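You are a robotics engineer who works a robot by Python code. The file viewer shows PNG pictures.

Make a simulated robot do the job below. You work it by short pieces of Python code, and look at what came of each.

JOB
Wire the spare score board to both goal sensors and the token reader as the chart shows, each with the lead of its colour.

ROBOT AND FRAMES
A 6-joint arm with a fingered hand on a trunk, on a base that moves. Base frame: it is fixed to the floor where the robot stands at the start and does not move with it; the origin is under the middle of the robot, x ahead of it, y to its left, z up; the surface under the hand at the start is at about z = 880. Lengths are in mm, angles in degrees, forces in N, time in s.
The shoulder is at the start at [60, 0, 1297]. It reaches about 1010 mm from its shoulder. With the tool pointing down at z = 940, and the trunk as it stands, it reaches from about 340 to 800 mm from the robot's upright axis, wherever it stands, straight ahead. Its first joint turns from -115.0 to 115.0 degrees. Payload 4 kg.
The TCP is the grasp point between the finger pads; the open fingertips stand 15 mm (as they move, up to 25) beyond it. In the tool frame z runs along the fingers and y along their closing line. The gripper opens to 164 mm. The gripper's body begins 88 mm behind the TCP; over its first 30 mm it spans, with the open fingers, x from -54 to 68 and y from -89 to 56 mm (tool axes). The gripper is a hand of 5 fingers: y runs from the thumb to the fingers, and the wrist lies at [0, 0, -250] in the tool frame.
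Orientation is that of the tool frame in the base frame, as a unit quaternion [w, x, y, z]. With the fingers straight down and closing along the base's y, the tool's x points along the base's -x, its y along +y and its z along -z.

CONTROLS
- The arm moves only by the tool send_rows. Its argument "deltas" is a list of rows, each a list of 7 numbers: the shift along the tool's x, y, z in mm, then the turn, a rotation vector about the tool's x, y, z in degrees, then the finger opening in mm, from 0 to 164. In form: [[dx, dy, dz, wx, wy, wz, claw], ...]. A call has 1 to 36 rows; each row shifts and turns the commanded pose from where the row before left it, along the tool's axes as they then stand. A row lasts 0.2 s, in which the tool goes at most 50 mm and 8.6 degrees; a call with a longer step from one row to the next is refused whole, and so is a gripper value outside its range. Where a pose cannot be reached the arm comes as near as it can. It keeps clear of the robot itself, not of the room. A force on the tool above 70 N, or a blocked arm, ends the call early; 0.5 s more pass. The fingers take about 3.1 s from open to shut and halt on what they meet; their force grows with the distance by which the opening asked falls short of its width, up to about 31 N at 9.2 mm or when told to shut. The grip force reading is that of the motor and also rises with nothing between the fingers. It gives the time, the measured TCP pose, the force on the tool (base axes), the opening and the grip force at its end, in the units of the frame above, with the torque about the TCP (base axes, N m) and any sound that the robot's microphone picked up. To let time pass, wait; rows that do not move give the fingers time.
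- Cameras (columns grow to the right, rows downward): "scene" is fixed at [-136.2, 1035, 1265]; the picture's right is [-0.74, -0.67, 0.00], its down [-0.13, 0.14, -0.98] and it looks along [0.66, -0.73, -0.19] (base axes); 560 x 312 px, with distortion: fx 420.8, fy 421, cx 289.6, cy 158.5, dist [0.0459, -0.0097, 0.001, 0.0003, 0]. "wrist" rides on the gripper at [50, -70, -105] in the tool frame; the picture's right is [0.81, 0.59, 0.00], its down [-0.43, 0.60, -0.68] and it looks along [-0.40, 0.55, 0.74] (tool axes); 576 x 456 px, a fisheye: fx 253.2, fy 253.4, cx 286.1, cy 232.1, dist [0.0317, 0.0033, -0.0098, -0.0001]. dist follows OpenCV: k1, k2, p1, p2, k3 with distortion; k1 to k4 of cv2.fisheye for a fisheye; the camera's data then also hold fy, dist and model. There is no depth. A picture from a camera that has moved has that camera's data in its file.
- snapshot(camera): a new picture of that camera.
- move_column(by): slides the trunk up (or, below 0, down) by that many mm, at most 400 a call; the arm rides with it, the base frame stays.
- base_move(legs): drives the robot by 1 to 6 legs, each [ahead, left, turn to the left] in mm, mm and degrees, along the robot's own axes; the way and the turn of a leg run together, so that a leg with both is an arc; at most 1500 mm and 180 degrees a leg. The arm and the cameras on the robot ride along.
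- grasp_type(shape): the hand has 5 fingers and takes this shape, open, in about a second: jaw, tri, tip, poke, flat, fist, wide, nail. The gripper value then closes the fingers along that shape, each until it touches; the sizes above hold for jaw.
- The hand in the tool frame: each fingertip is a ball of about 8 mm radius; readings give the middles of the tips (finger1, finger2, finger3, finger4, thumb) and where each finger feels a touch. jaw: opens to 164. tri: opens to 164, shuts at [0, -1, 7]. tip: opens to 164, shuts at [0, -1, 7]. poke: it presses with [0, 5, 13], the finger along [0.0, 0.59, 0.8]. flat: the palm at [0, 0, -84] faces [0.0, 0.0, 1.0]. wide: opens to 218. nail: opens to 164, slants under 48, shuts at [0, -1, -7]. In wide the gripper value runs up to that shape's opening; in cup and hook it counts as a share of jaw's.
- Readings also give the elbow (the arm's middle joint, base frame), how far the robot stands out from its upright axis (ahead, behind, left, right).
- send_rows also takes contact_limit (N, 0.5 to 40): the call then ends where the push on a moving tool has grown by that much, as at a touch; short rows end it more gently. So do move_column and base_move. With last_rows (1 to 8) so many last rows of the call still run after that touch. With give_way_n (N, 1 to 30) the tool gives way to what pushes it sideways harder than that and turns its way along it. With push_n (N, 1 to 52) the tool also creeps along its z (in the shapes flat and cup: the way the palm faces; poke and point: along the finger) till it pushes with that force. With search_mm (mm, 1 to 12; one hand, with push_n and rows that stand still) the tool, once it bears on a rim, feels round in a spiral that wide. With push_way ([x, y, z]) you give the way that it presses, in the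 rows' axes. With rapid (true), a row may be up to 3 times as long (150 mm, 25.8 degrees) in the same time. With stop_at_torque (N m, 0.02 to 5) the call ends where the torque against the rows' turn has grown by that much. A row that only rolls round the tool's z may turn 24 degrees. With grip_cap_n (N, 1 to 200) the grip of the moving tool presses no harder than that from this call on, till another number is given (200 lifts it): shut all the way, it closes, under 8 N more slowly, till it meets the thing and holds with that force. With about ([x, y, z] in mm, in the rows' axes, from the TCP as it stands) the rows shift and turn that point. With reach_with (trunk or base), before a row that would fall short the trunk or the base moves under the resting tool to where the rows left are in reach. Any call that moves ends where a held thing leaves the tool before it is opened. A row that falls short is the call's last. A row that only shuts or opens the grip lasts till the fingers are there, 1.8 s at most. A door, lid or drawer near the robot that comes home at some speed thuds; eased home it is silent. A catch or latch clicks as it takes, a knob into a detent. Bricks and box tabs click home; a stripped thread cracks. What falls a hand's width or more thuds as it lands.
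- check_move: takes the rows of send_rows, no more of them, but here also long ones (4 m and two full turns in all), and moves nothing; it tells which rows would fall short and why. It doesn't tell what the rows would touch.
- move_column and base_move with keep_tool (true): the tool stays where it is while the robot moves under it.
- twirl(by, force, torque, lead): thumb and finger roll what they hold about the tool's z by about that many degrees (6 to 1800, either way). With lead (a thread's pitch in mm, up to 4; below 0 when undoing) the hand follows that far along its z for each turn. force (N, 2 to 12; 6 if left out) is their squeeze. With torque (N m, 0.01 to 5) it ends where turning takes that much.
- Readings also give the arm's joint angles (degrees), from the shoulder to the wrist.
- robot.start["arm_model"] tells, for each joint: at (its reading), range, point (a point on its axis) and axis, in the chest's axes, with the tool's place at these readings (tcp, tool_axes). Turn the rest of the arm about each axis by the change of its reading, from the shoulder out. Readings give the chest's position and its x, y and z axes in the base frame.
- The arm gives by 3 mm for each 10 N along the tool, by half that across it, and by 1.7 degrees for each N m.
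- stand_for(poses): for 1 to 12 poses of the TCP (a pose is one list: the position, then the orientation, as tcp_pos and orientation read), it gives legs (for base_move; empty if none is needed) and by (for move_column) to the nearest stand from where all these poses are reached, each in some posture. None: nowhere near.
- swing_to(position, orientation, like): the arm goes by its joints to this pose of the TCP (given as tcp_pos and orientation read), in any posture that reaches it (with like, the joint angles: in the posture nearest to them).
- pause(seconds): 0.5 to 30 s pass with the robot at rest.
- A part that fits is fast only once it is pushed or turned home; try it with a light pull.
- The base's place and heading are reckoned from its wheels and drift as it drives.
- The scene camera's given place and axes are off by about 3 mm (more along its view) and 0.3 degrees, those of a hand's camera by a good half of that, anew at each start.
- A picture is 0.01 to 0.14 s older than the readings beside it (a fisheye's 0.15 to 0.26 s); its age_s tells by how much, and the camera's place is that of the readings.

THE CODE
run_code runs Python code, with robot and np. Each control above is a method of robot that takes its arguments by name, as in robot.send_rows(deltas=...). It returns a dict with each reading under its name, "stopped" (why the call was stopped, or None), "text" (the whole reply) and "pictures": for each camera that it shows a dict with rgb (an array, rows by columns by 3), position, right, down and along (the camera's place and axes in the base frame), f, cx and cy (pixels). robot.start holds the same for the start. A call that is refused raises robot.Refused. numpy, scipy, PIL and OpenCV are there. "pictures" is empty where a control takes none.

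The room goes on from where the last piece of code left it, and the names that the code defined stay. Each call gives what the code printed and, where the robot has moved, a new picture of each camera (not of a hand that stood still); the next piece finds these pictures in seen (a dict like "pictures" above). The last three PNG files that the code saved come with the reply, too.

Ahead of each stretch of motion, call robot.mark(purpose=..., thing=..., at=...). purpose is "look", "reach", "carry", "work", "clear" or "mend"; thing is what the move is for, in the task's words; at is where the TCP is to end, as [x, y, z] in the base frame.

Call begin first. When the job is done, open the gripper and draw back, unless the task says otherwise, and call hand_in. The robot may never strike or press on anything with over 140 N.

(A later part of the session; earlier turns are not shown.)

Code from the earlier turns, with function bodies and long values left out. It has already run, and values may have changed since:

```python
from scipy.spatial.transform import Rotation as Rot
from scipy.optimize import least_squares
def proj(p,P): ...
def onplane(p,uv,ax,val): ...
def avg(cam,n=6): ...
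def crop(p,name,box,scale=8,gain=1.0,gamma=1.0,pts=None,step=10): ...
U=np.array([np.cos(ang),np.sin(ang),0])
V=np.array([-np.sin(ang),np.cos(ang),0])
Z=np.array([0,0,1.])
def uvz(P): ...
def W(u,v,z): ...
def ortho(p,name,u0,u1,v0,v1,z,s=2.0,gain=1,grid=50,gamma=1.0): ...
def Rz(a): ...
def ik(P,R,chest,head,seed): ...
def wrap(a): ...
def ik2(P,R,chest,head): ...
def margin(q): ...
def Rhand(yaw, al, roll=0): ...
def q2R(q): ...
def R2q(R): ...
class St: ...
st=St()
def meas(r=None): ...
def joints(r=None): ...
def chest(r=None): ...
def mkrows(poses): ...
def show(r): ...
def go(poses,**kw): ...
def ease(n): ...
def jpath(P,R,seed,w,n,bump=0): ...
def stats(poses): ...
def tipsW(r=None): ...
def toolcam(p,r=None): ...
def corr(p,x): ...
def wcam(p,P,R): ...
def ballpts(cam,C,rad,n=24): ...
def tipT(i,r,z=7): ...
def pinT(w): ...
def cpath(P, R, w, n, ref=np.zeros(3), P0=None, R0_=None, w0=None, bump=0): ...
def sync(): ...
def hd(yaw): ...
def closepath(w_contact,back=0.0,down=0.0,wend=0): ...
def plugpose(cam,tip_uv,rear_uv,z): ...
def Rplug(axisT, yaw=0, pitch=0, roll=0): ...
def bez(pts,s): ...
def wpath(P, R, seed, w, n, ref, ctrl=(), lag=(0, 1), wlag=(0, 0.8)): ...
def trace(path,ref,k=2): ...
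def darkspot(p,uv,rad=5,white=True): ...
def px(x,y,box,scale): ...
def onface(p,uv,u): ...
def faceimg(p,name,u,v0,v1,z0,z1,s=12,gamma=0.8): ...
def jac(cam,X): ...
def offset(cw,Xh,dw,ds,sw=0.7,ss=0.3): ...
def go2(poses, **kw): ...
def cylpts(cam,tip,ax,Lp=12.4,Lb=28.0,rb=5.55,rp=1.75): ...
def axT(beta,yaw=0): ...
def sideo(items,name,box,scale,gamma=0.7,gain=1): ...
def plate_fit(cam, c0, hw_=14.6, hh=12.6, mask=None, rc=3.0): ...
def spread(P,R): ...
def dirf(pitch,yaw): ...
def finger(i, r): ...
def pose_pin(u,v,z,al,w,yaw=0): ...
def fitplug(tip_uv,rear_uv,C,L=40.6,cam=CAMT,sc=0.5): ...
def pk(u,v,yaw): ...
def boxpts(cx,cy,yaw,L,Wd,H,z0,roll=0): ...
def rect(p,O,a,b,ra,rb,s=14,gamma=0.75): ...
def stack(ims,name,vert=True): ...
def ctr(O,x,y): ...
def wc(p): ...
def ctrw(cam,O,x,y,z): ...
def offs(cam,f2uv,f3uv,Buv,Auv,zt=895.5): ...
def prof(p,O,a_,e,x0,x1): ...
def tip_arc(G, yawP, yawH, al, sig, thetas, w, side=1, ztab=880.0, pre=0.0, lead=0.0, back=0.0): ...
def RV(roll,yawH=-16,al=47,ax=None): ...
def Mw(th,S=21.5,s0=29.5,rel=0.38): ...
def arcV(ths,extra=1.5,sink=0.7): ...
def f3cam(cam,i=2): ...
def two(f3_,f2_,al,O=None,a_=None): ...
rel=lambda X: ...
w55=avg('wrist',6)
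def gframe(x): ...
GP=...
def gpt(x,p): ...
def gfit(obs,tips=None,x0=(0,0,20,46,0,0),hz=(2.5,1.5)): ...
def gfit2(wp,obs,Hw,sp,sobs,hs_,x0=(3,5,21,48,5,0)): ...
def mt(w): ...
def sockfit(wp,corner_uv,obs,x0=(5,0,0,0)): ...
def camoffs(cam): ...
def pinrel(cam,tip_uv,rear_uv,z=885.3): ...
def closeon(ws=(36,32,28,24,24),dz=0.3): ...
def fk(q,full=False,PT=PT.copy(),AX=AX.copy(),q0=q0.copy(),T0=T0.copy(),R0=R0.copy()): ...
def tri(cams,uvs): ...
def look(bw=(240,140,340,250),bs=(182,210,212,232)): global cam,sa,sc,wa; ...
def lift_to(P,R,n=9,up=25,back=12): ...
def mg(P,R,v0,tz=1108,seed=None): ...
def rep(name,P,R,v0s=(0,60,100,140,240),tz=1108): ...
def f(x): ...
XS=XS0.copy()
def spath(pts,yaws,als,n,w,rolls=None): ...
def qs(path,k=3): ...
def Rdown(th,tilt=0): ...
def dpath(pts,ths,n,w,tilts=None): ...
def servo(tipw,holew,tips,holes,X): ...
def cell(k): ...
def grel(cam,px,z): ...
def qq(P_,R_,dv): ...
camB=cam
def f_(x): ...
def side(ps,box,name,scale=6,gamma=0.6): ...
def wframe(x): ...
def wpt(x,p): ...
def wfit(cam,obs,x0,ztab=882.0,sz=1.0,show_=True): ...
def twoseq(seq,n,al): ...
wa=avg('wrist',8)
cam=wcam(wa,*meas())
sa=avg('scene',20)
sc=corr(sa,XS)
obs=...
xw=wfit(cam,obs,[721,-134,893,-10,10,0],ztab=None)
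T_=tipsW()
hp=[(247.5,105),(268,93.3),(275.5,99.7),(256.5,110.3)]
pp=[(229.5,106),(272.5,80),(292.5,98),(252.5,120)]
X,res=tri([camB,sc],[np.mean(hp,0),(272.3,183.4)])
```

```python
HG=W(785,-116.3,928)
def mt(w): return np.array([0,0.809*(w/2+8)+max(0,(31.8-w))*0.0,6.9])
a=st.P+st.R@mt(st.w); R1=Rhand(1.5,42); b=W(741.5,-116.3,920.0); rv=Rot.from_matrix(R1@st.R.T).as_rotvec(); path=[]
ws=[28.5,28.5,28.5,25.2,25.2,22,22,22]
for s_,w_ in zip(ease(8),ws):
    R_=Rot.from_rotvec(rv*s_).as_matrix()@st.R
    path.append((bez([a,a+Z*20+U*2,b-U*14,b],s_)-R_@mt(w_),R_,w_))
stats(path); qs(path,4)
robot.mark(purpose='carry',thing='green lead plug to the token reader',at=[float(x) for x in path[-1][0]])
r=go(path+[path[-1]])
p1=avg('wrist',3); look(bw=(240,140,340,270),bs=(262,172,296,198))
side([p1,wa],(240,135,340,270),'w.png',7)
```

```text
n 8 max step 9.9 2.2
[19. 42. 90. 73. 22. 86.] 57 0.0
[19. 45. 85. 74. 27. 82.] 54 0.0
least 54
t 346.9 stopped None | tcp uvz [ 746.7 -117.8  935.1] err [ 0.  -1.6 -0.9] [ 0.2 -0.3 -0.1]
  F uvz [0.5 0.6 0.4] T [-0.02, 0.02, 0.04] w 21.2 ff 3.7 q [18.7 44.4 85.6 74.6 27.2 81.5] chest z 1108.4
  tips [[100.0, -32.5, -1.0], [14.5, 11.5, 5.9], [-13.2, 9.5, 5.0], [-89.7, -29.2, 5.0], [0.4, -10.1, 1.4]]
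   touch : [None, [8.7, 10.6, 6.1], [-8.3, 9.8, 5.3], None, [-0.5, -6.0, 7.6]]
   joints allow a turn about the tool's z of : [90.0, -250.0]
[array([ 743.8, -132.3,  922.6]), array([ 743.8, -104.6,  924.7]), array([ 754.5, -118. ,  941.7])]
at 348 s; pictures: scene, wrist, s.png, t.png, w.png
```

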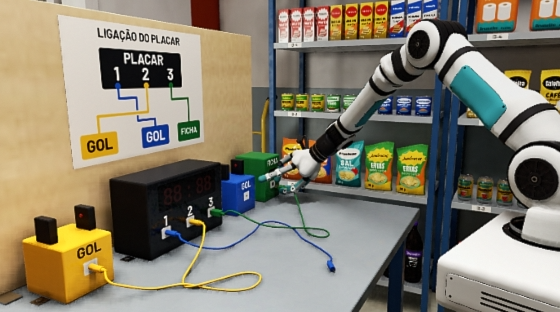

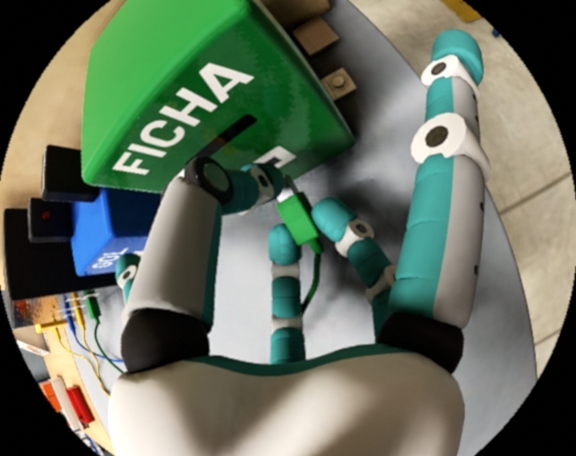

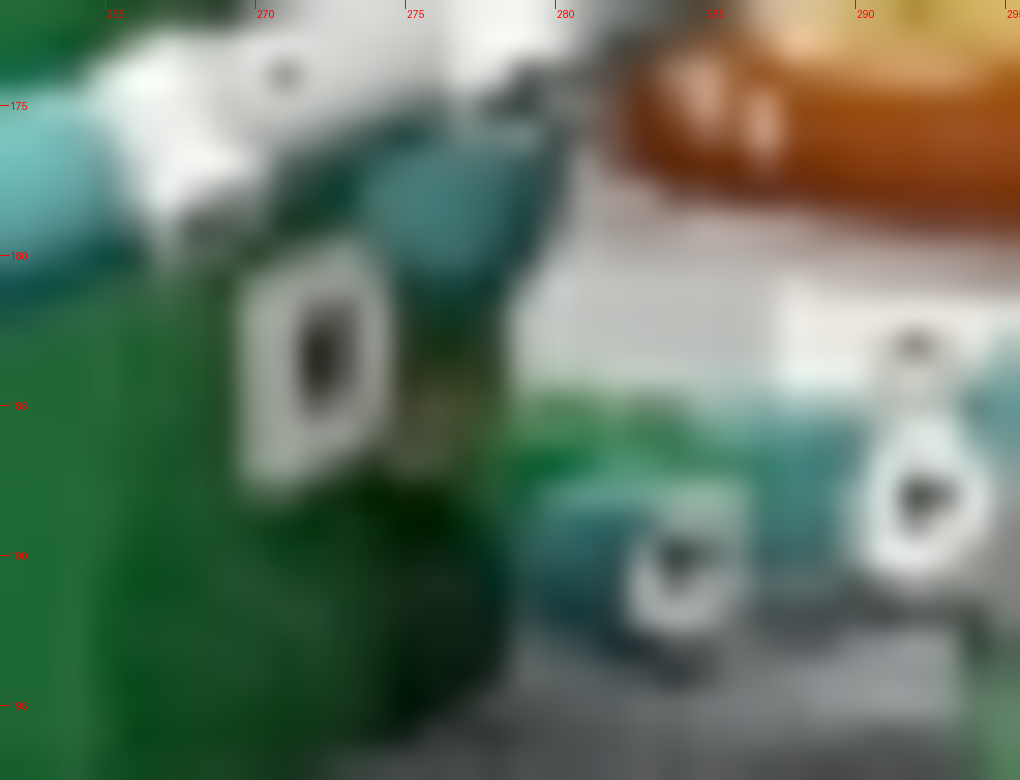

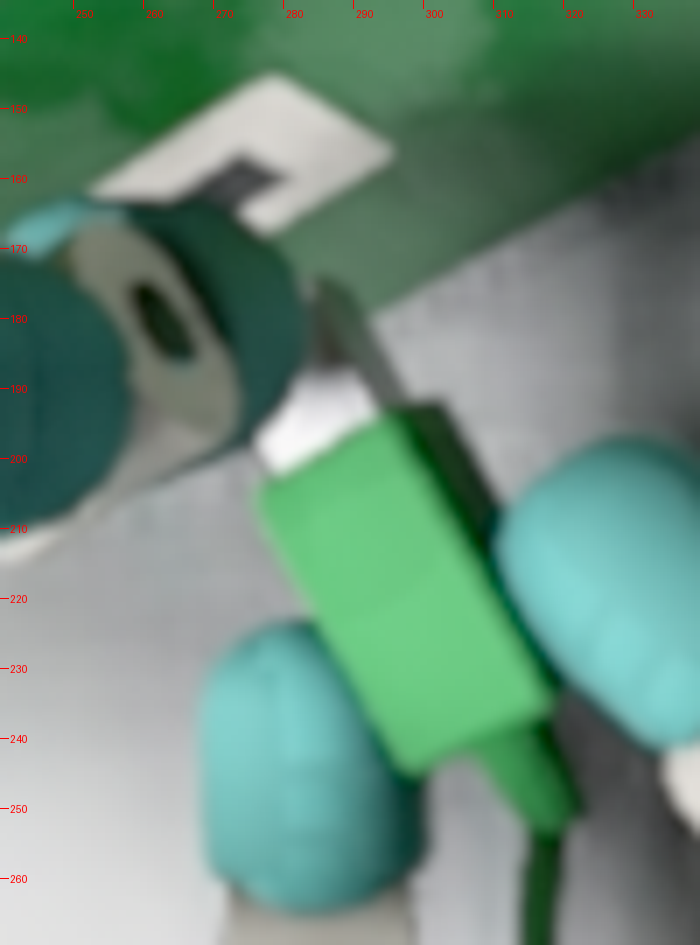

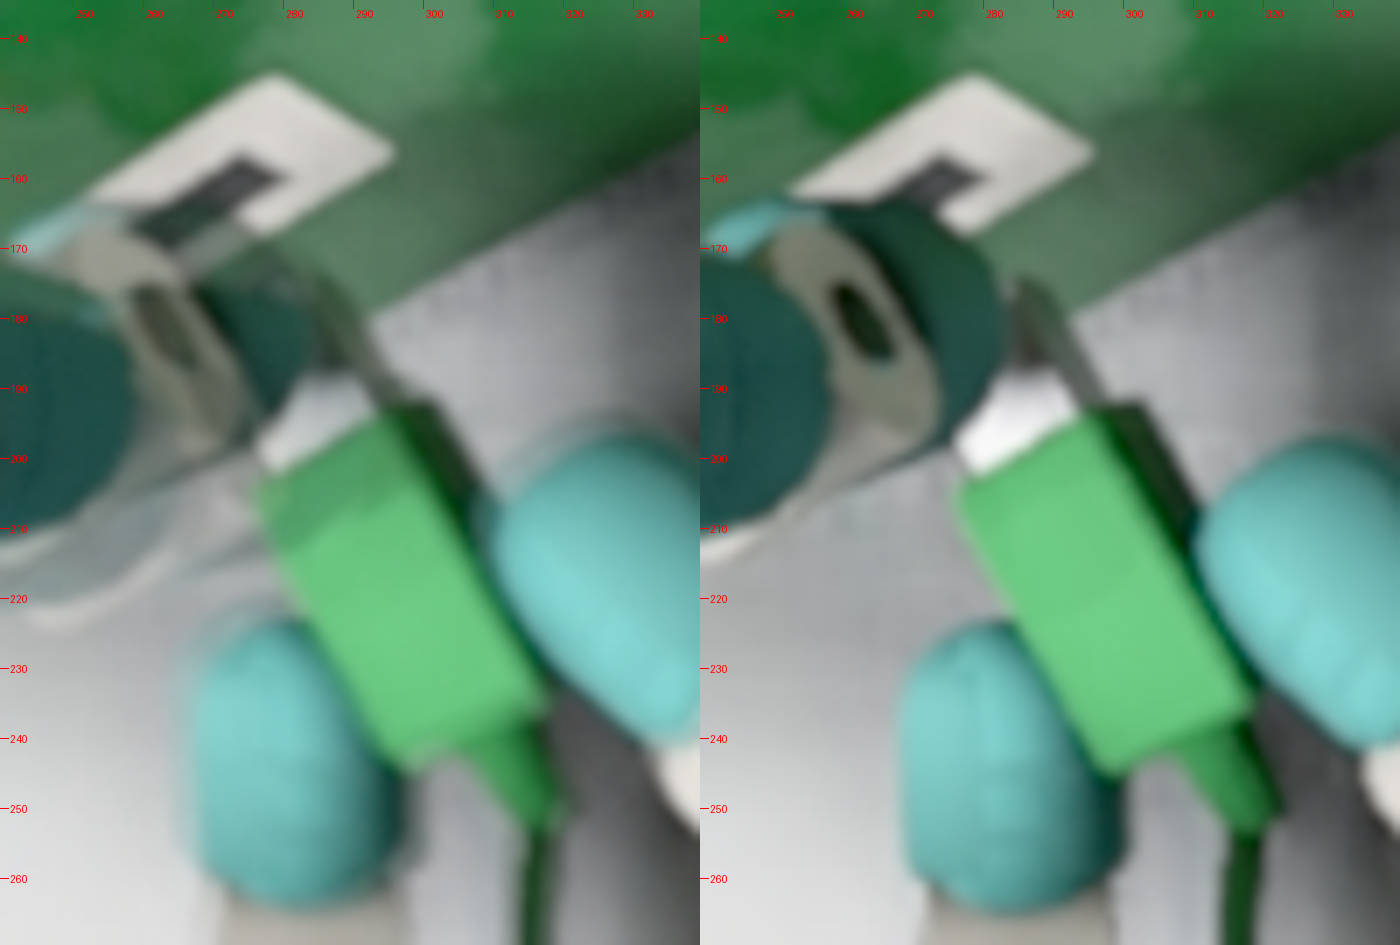

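```python
wa=avg('wrist',10); cam=wcam(wa,*meas()); sa=avg('scene',24); sc=corr(sa,XS)
X=onface(cam,[(273.7,156.3),(281,160),(278.5,144),(297,156)],785); print([uvz(x).round(1) for x in X])
def wfit2(cam,obs,sobs,x0,Hw,hs,prior=None):
    ds=np.array(hs)-proj(sc,Hw)[0]
    def f(x):
        e=[(proj(cam,wpt(x,GP[k]))[0]-uv)/0.8 for k,uv in obs.items()]+[(proj(sc,wpt(x,GP[k]))[0]+ds-uv)/0.4 for k,uv in sobs.items()]
        return np.r_[np.concatenate(e),x[5]/5]
    s=least_squares(f,x0); print('shoulder',s.x[:3].round(1),'yaw,pitch,roll',s.x[3:].round(1),'cost',round(s.cost,1),'sd',np.sqrt(np.diag(np.linalg.inv(s.jac.T@s.jac))).round(1))
    tip=wpt(s.x,(12,0,0)); print('hole - tip',uvz(Hw-tip).round(1)); return s.x,ds
Hw=(X[0]+X[1])/2+V*7.1; print(uvz(Hw).round(1))
obs={'FL':(276,203.5),'FR':(296,193),'RL':(298,245.5),'RR':(319,235.5),'FRb':(303,191.5),'N0R':(293.5,193),'N0L':(279,202.3),'REL':(318.5,252),'NRb':(289,176.5)}
xw,ds=wfit2(cam,obs,{},[764,-118,927,0,10,0],Hw,(272.3,183.4))
crop(sa,'s.png',(266,176,292,196),scale=42,gamma=0.6,step=2,pts=np.vstack([proj(sc,wpt(xw,GP[k]))+ds for k in ('NL','NLm','FL','RL','FR','RR')]))
crop(wa,'w.png',(255,140,335,265),scale=9,gamma=0.5,step=5,pts=np.vstack([proj(cam,wpt(xw,GP[k])) for k in ('NR','NRt','NRb','FL','RL','FR','RR','FRb','REL')]))
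```

```text
[array([ 785. , -122.5,  930.2]), array([ 785. , -122.6,  921. ]), array([ 785. , -131.2,  939.2]), array([ 785. , -131.1,  914. ])]
[ 785.  -115.4  925.6]
shoulder [ 759.9 -119.2  924.7] yaw,pitch,roll [ 0.7 14.1 -0.8] cost 4.0 sd [0.4 0.5 1.3 0.9 1.9 2.1]
hole - tip [13.4  3.6 -2. ]
at 348 s; pictures: s.png, w.png
```

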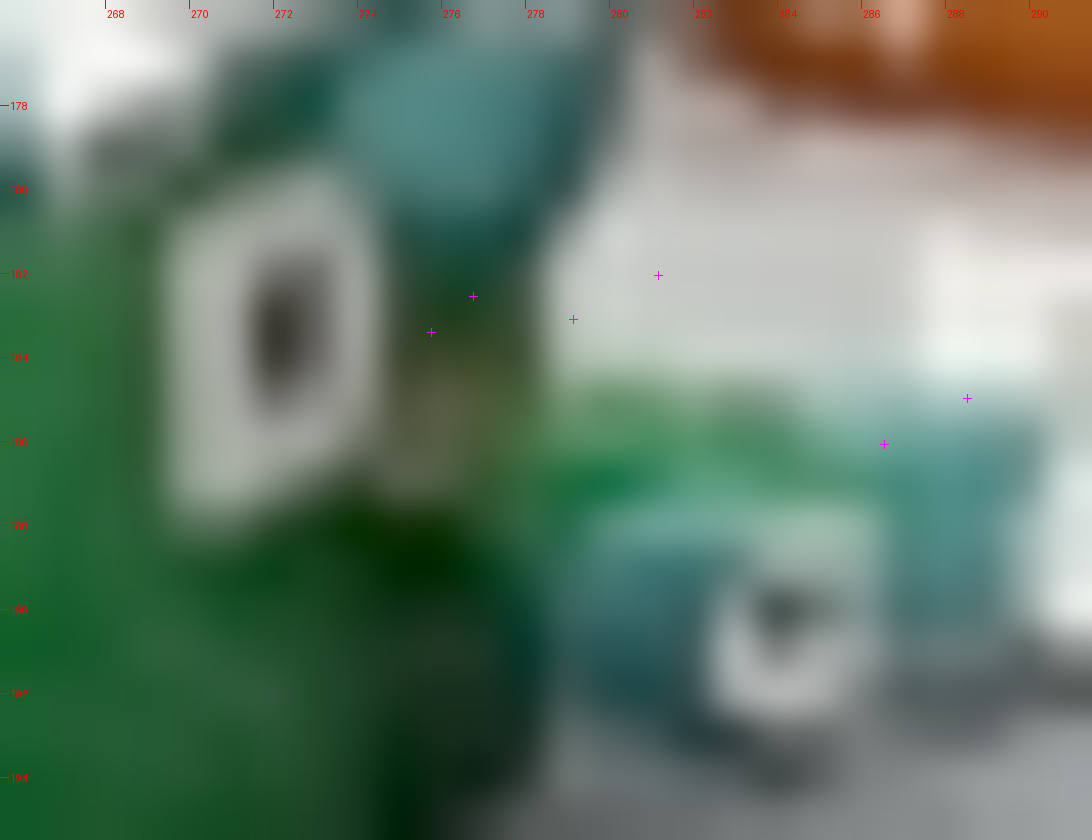

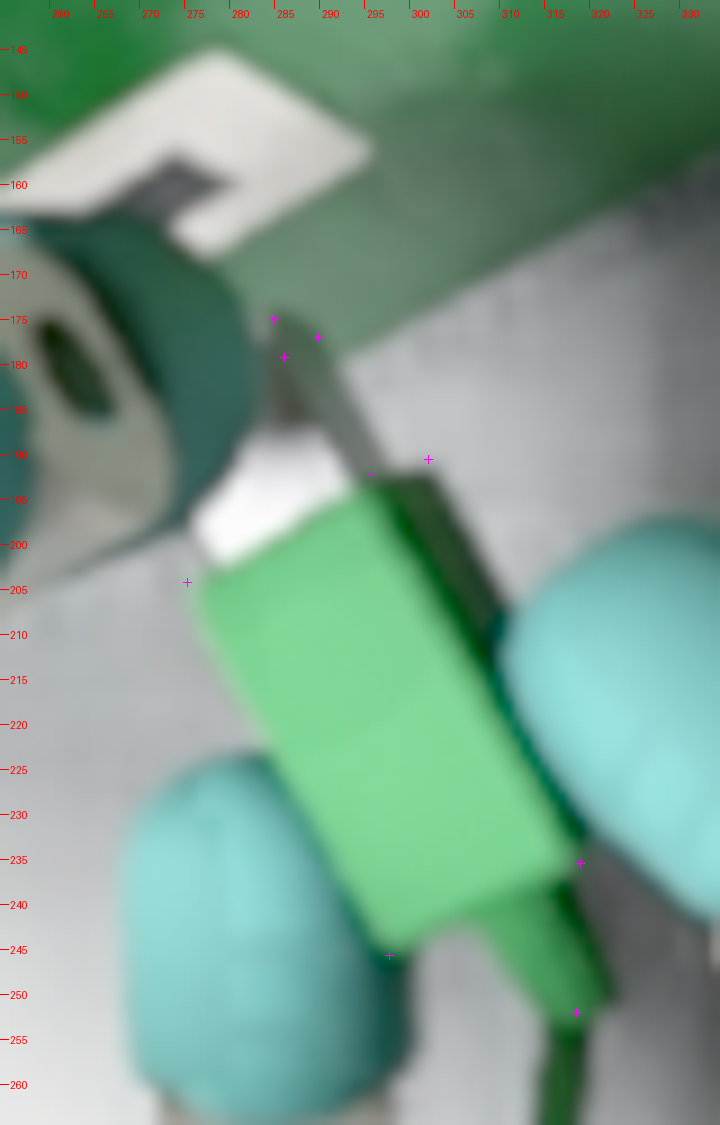

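```python
GP['MR']=(-16,-7.1,6.1); GP['ML']=(-16,7.1,6.1); GP['NTc']=(9,0,0)
def wfit2(cam,obs,sobs,x0,Hw,hs,sr=5):
    ds=np.array(hs)-proj(sc,Hw)[0]
    def f(x):
        e=[(proj(cam,wpt(x,np.array(GP[k])*x[6]))[0]-uv)/0.8 for k,uv in obs.items()]+[(proj(sc,wpt(x,np.array(GP[k])*x[6]))[0]+ds-uv)/np.array([0.7,0.35]) for k,uv in sobs.items()]
        return np.r_[np.concatenate(e),x[5]/sr,(x[6]-1.03)/0.03]
    s=least_squares(f,list(x0[:6])+[1.03]); print('shoulder',s.x[:3].round(1),'yaw,pitch,roll',s.x[3:6].round(1),'scale',s.x[6].round(3),'cost',round(s.cost,1),'sd',np.sqrt(np.diag(np.linalg.inv(s.jac.T@s.jac))).round(1))
    tip=wpt(s.x,(12*s.x[6],0,0)); print('hole - tip',uvz(Hw-tip).round(1)); return s.x,ds
def showfit(xw,ds,bw=(255,140,335,265),bs=(266,176,292,196)):
    g=lambda k:wpt(xw,np.array(GP[k])*xw[6])
    crop(sa,'s.png',bs,scale=42,gamma=0.6,step=2,pts=np.vstack([proj(sc,g(k))+ds for k in ('NL','NLm','FL','RL','FR','RR','NRt')]))
    crop(wa,'w.png',bw,scale=9,gamma=0.5,step=5,pts=np.vstack([proj(cam,g(k)) for k in ('NR','NRt','NRb','FL','RL','FR','RR','FRb','REL')]))
X_,res=tri([cam,sc],[(277.3,158.2),np.array((272.3,183.4))+proj(sc,Hw-V*7.1)[0]-proj(sc,Hw)[0]]); print(uvz(X_).round(1),res)
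xw,ds=wfit2(cam,obs,{'NLm':(274.4,186.5),'FL':(278.2,186.2),'FR':(280.2,184.5),'MR':(284.6,184.9)},xw,Hw,(272.3,183.4)); print(ds)
showfit(xw,ds)
Pm,Rm=meas(); print('tool tips model',uvz(Pm+Rm@np.array([0,15.3,6.5])).round(1))
```

```text
[ 783.8 -123.2  927.6] [array([0.3, 0.2]), array([-0.1, -0. ])]
shoulder [ 762.3 -116.4  916.8] yaw,pitch,roll [ 2.1 10.7 -3.3] scale 1.053 cost 12.1 sd [0.3 0.3 0.6 0.7 1.6 1.9 0. ]
hole - tip [10.3  0.5  6.5]
[ 0.48748068 -0.56312926]
tool tips model [ 741.4 -117.9  919.4]
at 348 s; pictures: s.png, w.png
```

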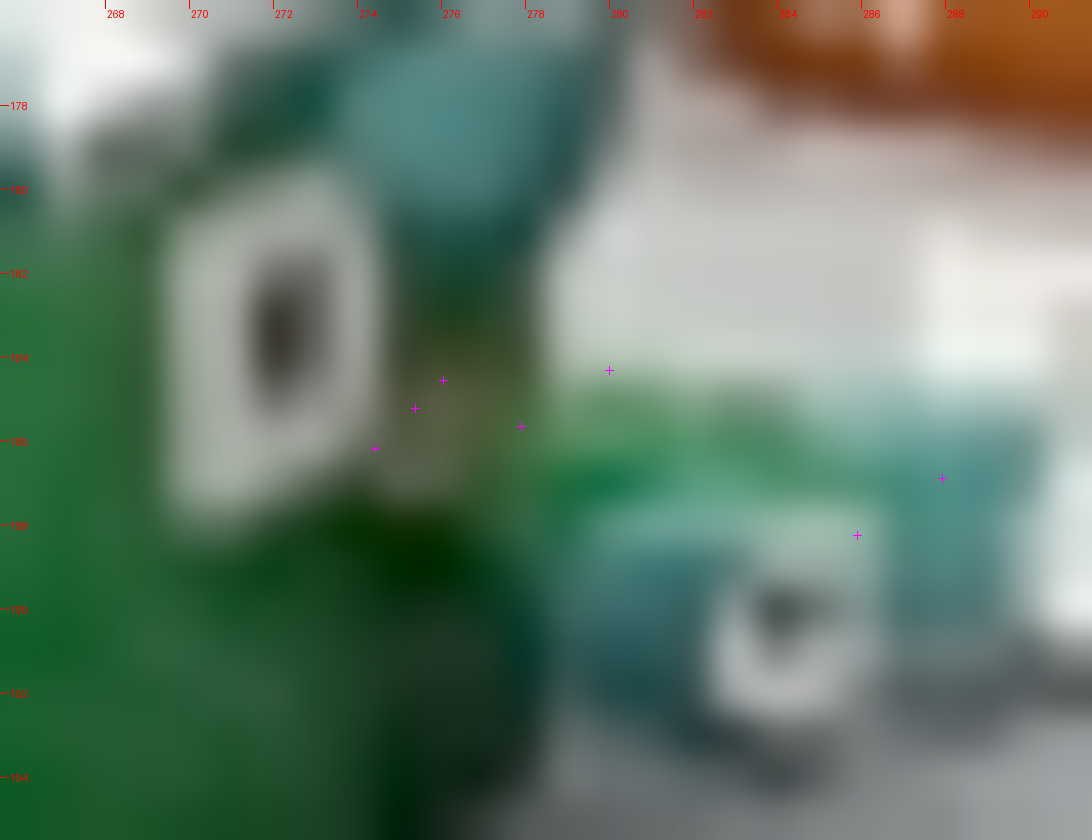

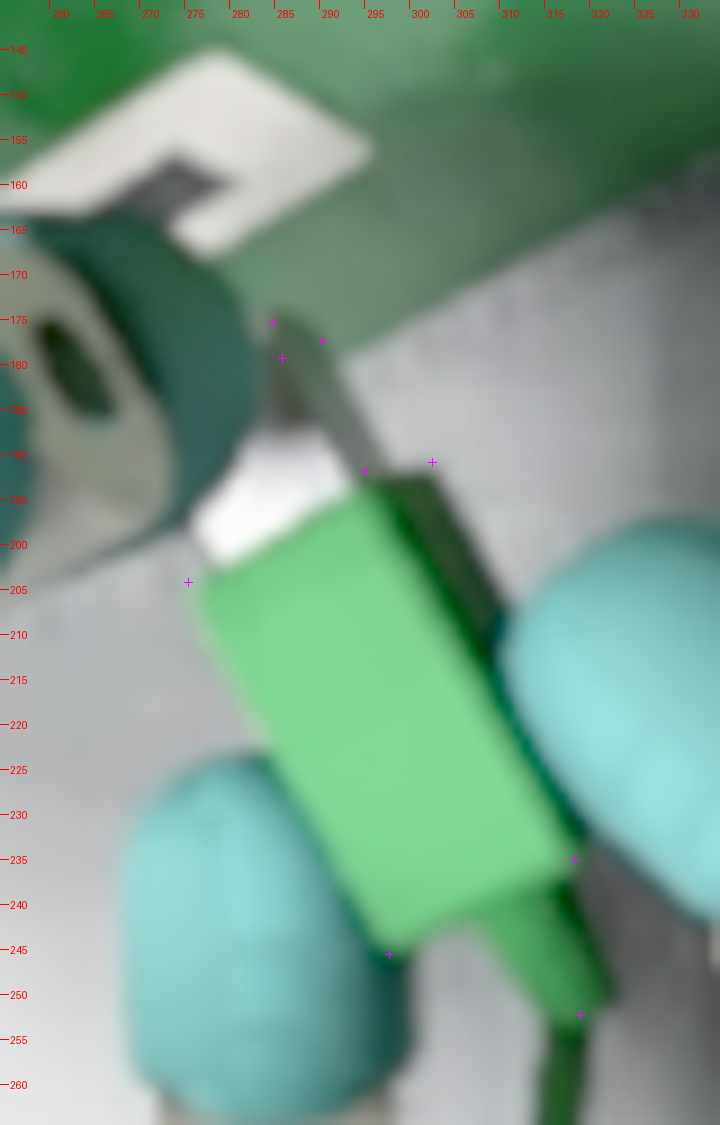

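```python
R_=Rhand(0.5,42); MT=np.array([0,15.3,6.9]); a=st.P+st.R@MT; b=a+U*6.5+V*1.0+Z*6.6
path=[(a+(b-a)*s_+Z*1.0*np.sin(np.pi*s_)-R_@MT,R_,22) for s_ in (0.35,0.75,1)]
robot.mark(purpose='carry',thing='green lead plug to the token reader',at=[float(x) for x in path[-1][0]])
r=go(path)
p1=avg('wrist',2); wa=avg('wrist',10); cam=wcam(wa,*meas()); sa=avg('scene',24); sc=corr(sa,XS)
crop(sa,'s.png',(266,176,292,196),scale=42,gamma=0.6,step=2)
crop(wa,'w.png',(260,150,335,265),scale=10,gamma=0.55,step=5)
```

```text
t 348.6 stopped stopped in row 1: the held thing left the tool; the commanded pose is now the measured one | tcp uvz [ 746.5 -117.5  935. ] err [-6.7 -2.2 -7.6] [ 0.2 -0.1  0.8]
  F uvz [ 0.1 -0.3 -0.1] T [-0.04, -0.04, 0.0] w 22.3 ff 0.0 q [18.6 44.3 85.7 74.5 27.2 81.5] chest z 1108.4
  tips [[108.5, -34.6, -6.2], [13.9, 16.9, 7.7], [-14.1, 17.7, 7.6], [-112.2, -36.5, -10.3], [-0.3, -19.8, 7.5]]
   touch : [None, [7.8, 16.7, 8.2], [-8.2, 15.2, 7.2], None, None]
   joints allow a turn about the tool's z of : [90.0, -250.0]
   stopped in row 1 : the held thing left the tool; the commanded pose is now the measured one
at 349 s; pictures: scene, wrist, s.png, w.png
```

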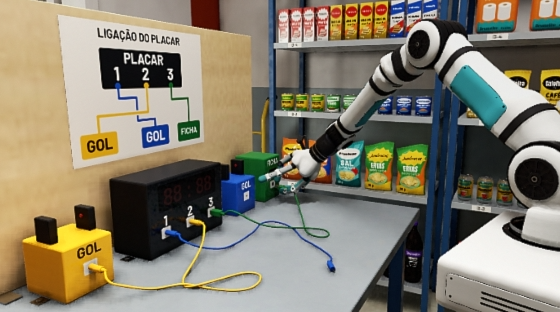

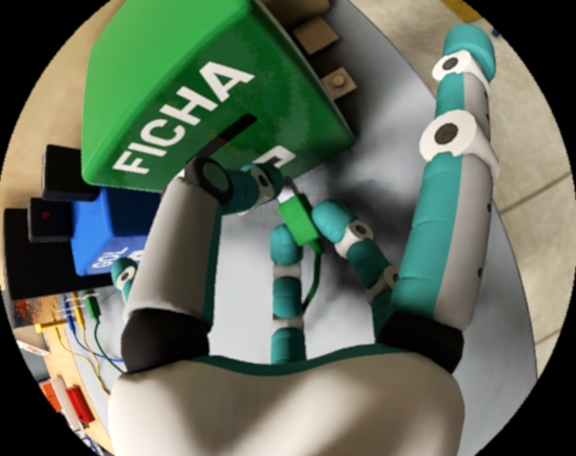

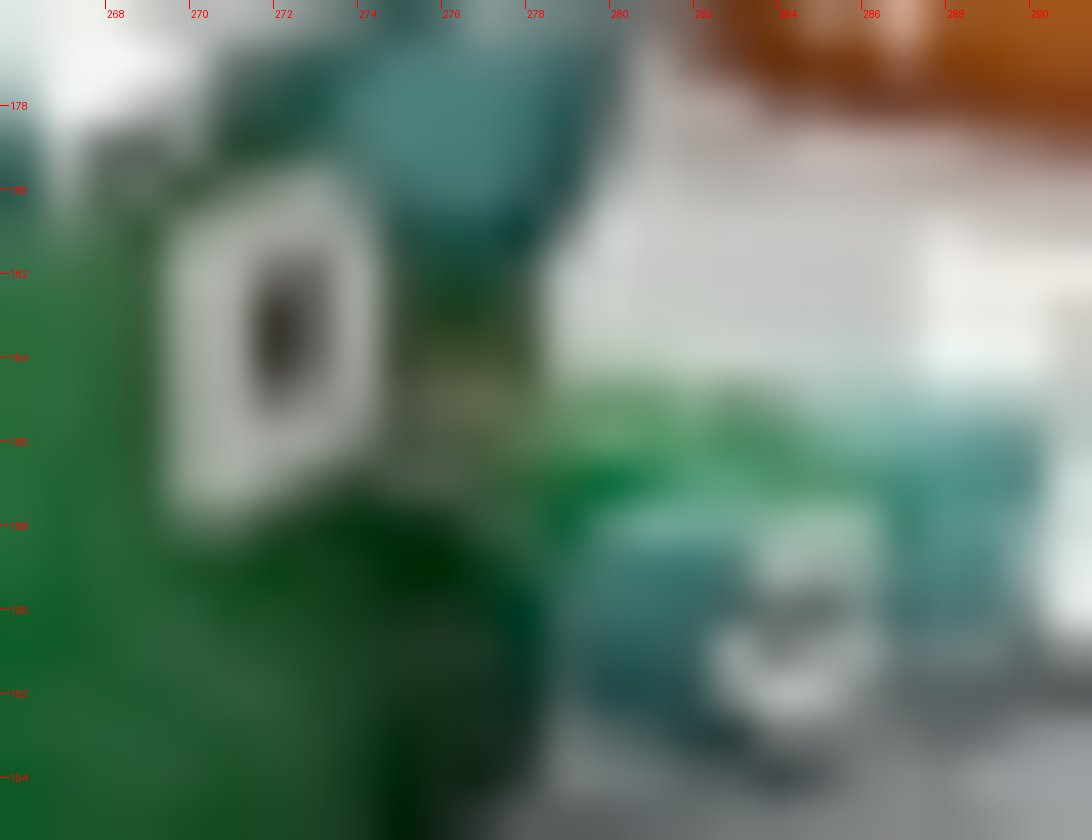

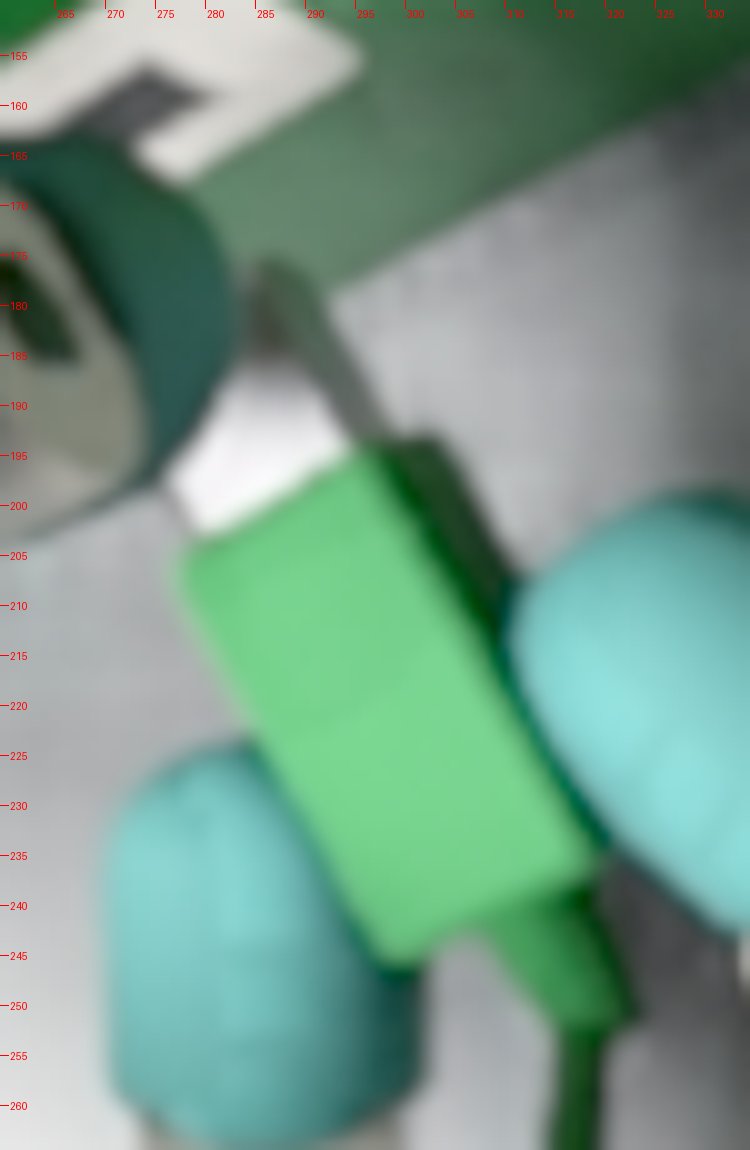

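```python
sync(); st.w=22
R_=Rhand(0.5,42); a=st.P+st.R@MT; b=a+U*7.0+V*1.8+Z*7.8
path=[(a+(b-a)*s_+Z*1.0*np.sin(np.pi*s_)-R_@MT,R_,22) for s_ in (0.35,0.75,1)]
r=go(path)
p1=avg('wrist',2); wa=avg('wrist',10); cam=wcam(wa,*meas()); sa=avg('scene',24); sc=corr(sa,XS)
crop(sa,'s.png',(266,176,292,196),scale=42,gamma=0.6,step=2)
crop(wa,'w.png',(260,150,335,265),scale=10,gamma=0.55,step=5)
```

```text
t 349.8 stopped None | tcp uvz [ 753.5 -113.7  942.9] err [-0.   2.1  0.1] [ 0.3 -0.1  0.1]
  F uvz [0.6 0.3 0. ] T [0.0, -0.02, -0.02] w 22.4 ff 0.0 q [17.9 44.  84.9 72.6 26.3 84.8] chest z 1108.4
  tips [[109.4, -35.4, -9.7], [12.3, 15.7, 7.0], [-12.2, 15.1, 7.5], [-112.2, -36.5, -10.3], [-0.3, -19.8, 7.5]]
   touch : [None, [7.1, 16.4, 7.5], [-8.4, 14.9, 6.5], None, None]
   joints allow a turn about the tool's z of : [90.0, -250.0]
at 350 s; pictures: scene, wrist, s.png, w.png
```

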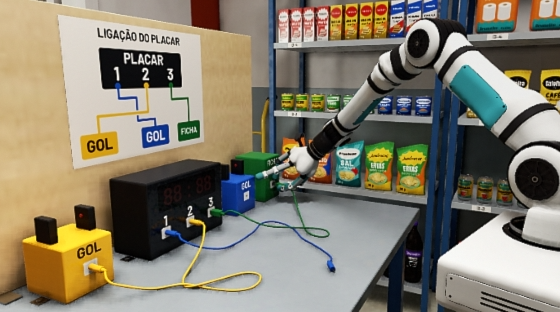

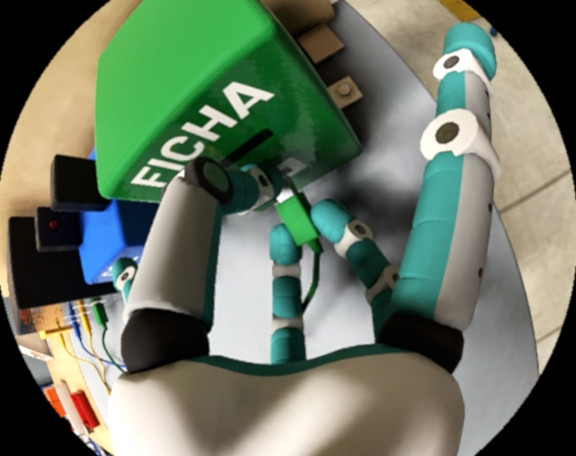

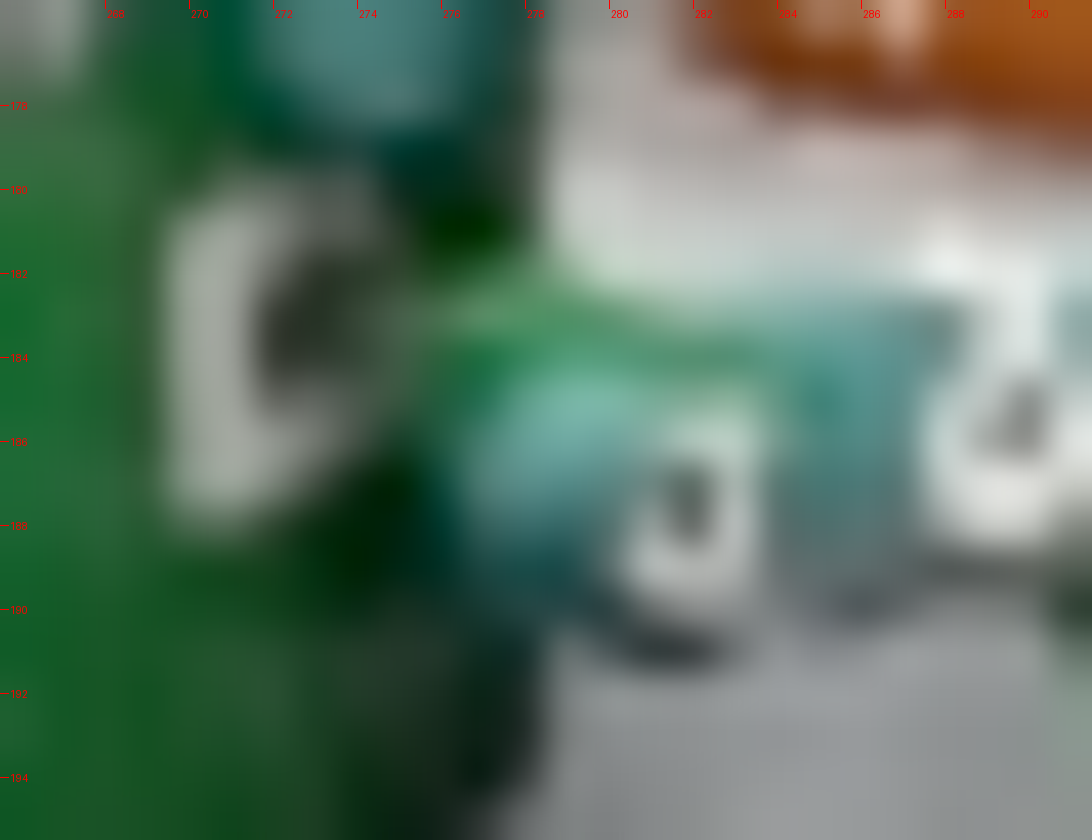

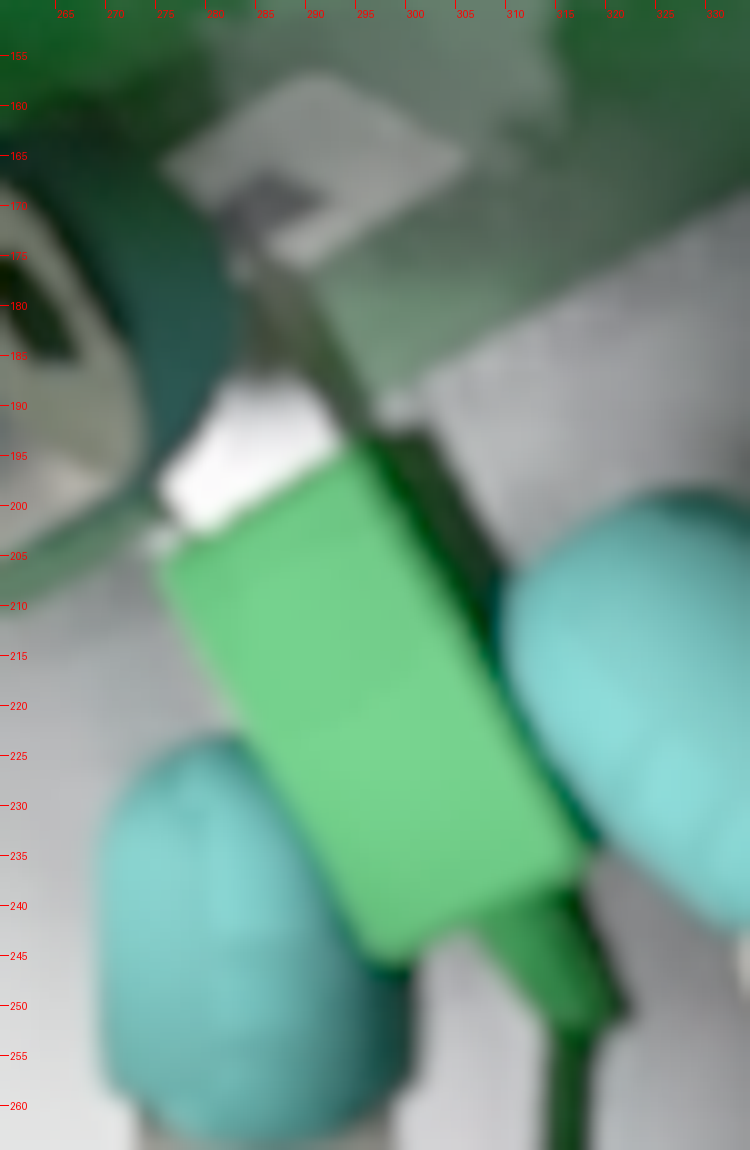

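```python
X=onface(cam,[(286,166.3),(293.5,169.7),(291,155.7),(308,165.3)],784.5); print([uvz(x).round(1) for x in X])
Hw=(X[0]+X[1])/2+V*7.1; print(uvz(Hw).round(1))
obs={'FL':(274.7,205.3),'FR':(295.3,193.3),'RL':(297.5,247),'RR':(318.7,236),'FRb':(302,191.5),'N0R':(293,193.5),'N0L':(278.5,203.3),'REL':(317.5,252.5),'NRt':(284,174.5)}
xw,ds=wfit2(cam,obs,{'FL':(275.8,183.7),'FR':(277.9,181.8),'MR':(282.3,183.2)},[769,-113,925,1,10,0],Hw,(272.3,183.4)); print(ds)
showfit(xw,ds,bw=(260,150,335,265))
```

```text
[array([ 784.5, -121.4,  932.3]), array([ 784.5, -121.6,  922.1]), array([ 784.5, -129.4,  940.6]), array([ 784.5, -129.9,  916. ])]
[ 784.5 -114.4  927.2]
shoulder [ 768.5 -112.5  926.4] yaw,pitch,roll [ 0.5 12.7 -2.1] scale 1.051 cost 6.1 sd [0.3 0.3 0.7 0.8 1.9 2.  0. ]
hole - tip [ 3.7 -2.  -2. ]
[ 0.50837961 -0.18453036]
at 350 s; pictures: s.png, w.png
```

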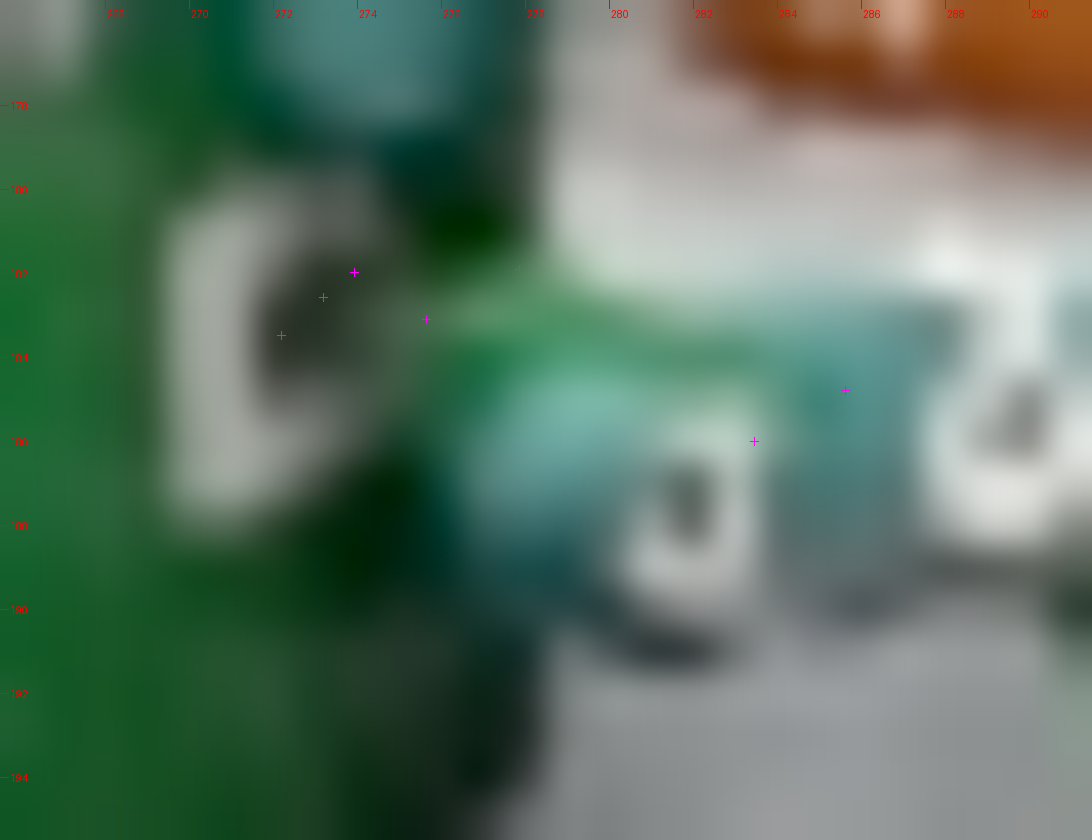

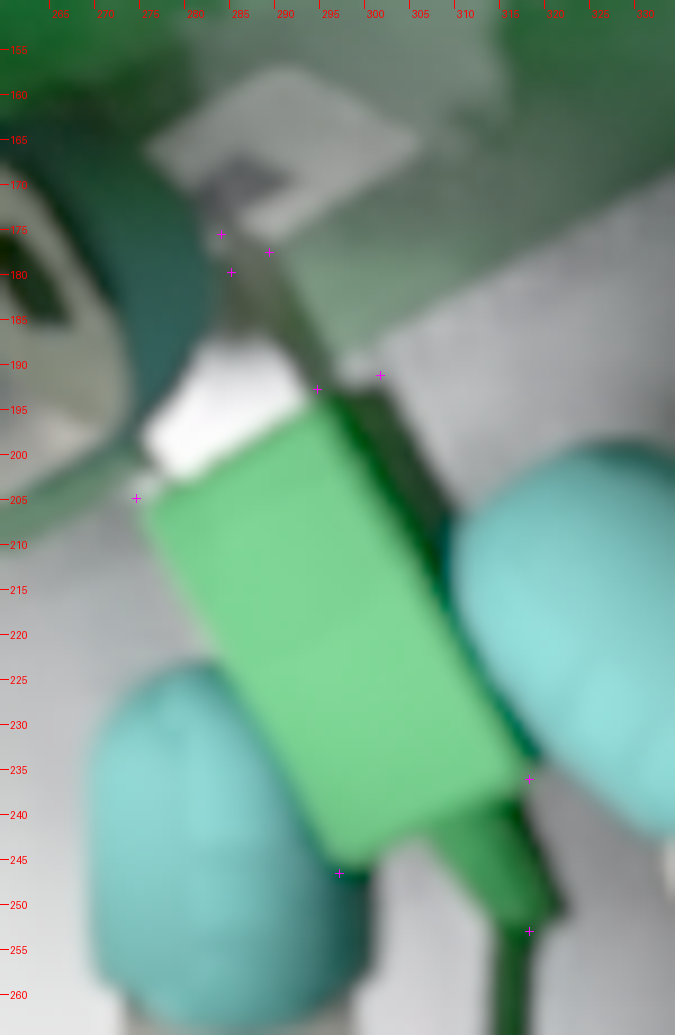

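```python
P0=st.P.copy(); R_=st.R.copy()
path=[(P0+U*du+V*dv+Z*dz,R_,22) for du,dv,dz in [(1.6,-1.0,-0.7),(3.2,-1.8,-1.3),(4.8,-1.9,-1.3),(6.3,-1.9,-1.0),(7.6,-1.9,-0.6)]]
robot.mark(purpose='work',thing='green lead plug into the token reader',at=[float(x) for x in P0+U*16])
r=go(path,contact_limit=2.5)
p1=avg('wrist',2); wa=avg('wrist',10); cam=wcam(wa,*meas()); sa=avg('scene',24); sc=corr(sa,XS)
crop(sa,'s.png',(266,174,292,194),scale=42,gamma=0.6,step=2)
crop(wa,'w.png',(260,150,335,265),scale=10,gamma=0.55,step=5)
```

```text
t 351.3 stopped stopped in row 5: the force on the tool changed by as much as was asked; the commanded pose now lies on the row's line, as far along as the tool got | tcp uvz [ 757.5 -117.5  941.5] err [-3.6  0.1 -0.7] [ 0.3 -0.  -0.1]
  F uvz [-1.1  0.7 -0.6] T [0.0, 0.03, 0.0] w 21.6 ff 0.0 q [17.8 44.9 83.5 71.6 26.4 86. ] chest z 1108.4
  tips [[111.4, -36.5, -8.4], [12.3, 15.7, 7.0], [-12.2, 15.1, 7.5], [-112.2, -36.5, -10.3], [-0.1, -17.9, 6.3]]
   touch : [None, [8.0, 16.1, 6.3], [-7.3, 14.8, 6.4], None, [0.2, -23.3, 11.2]]
   joints allow a turn about the tool's z of : [80.0, -260.0]
   stopped in row 5 : the force on the tool changed by as much as was asked; the commanded pose now lies on the row's line, as far along as the tool got
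at 351 s; pictures: scene, wrist, s.png, w.png
```

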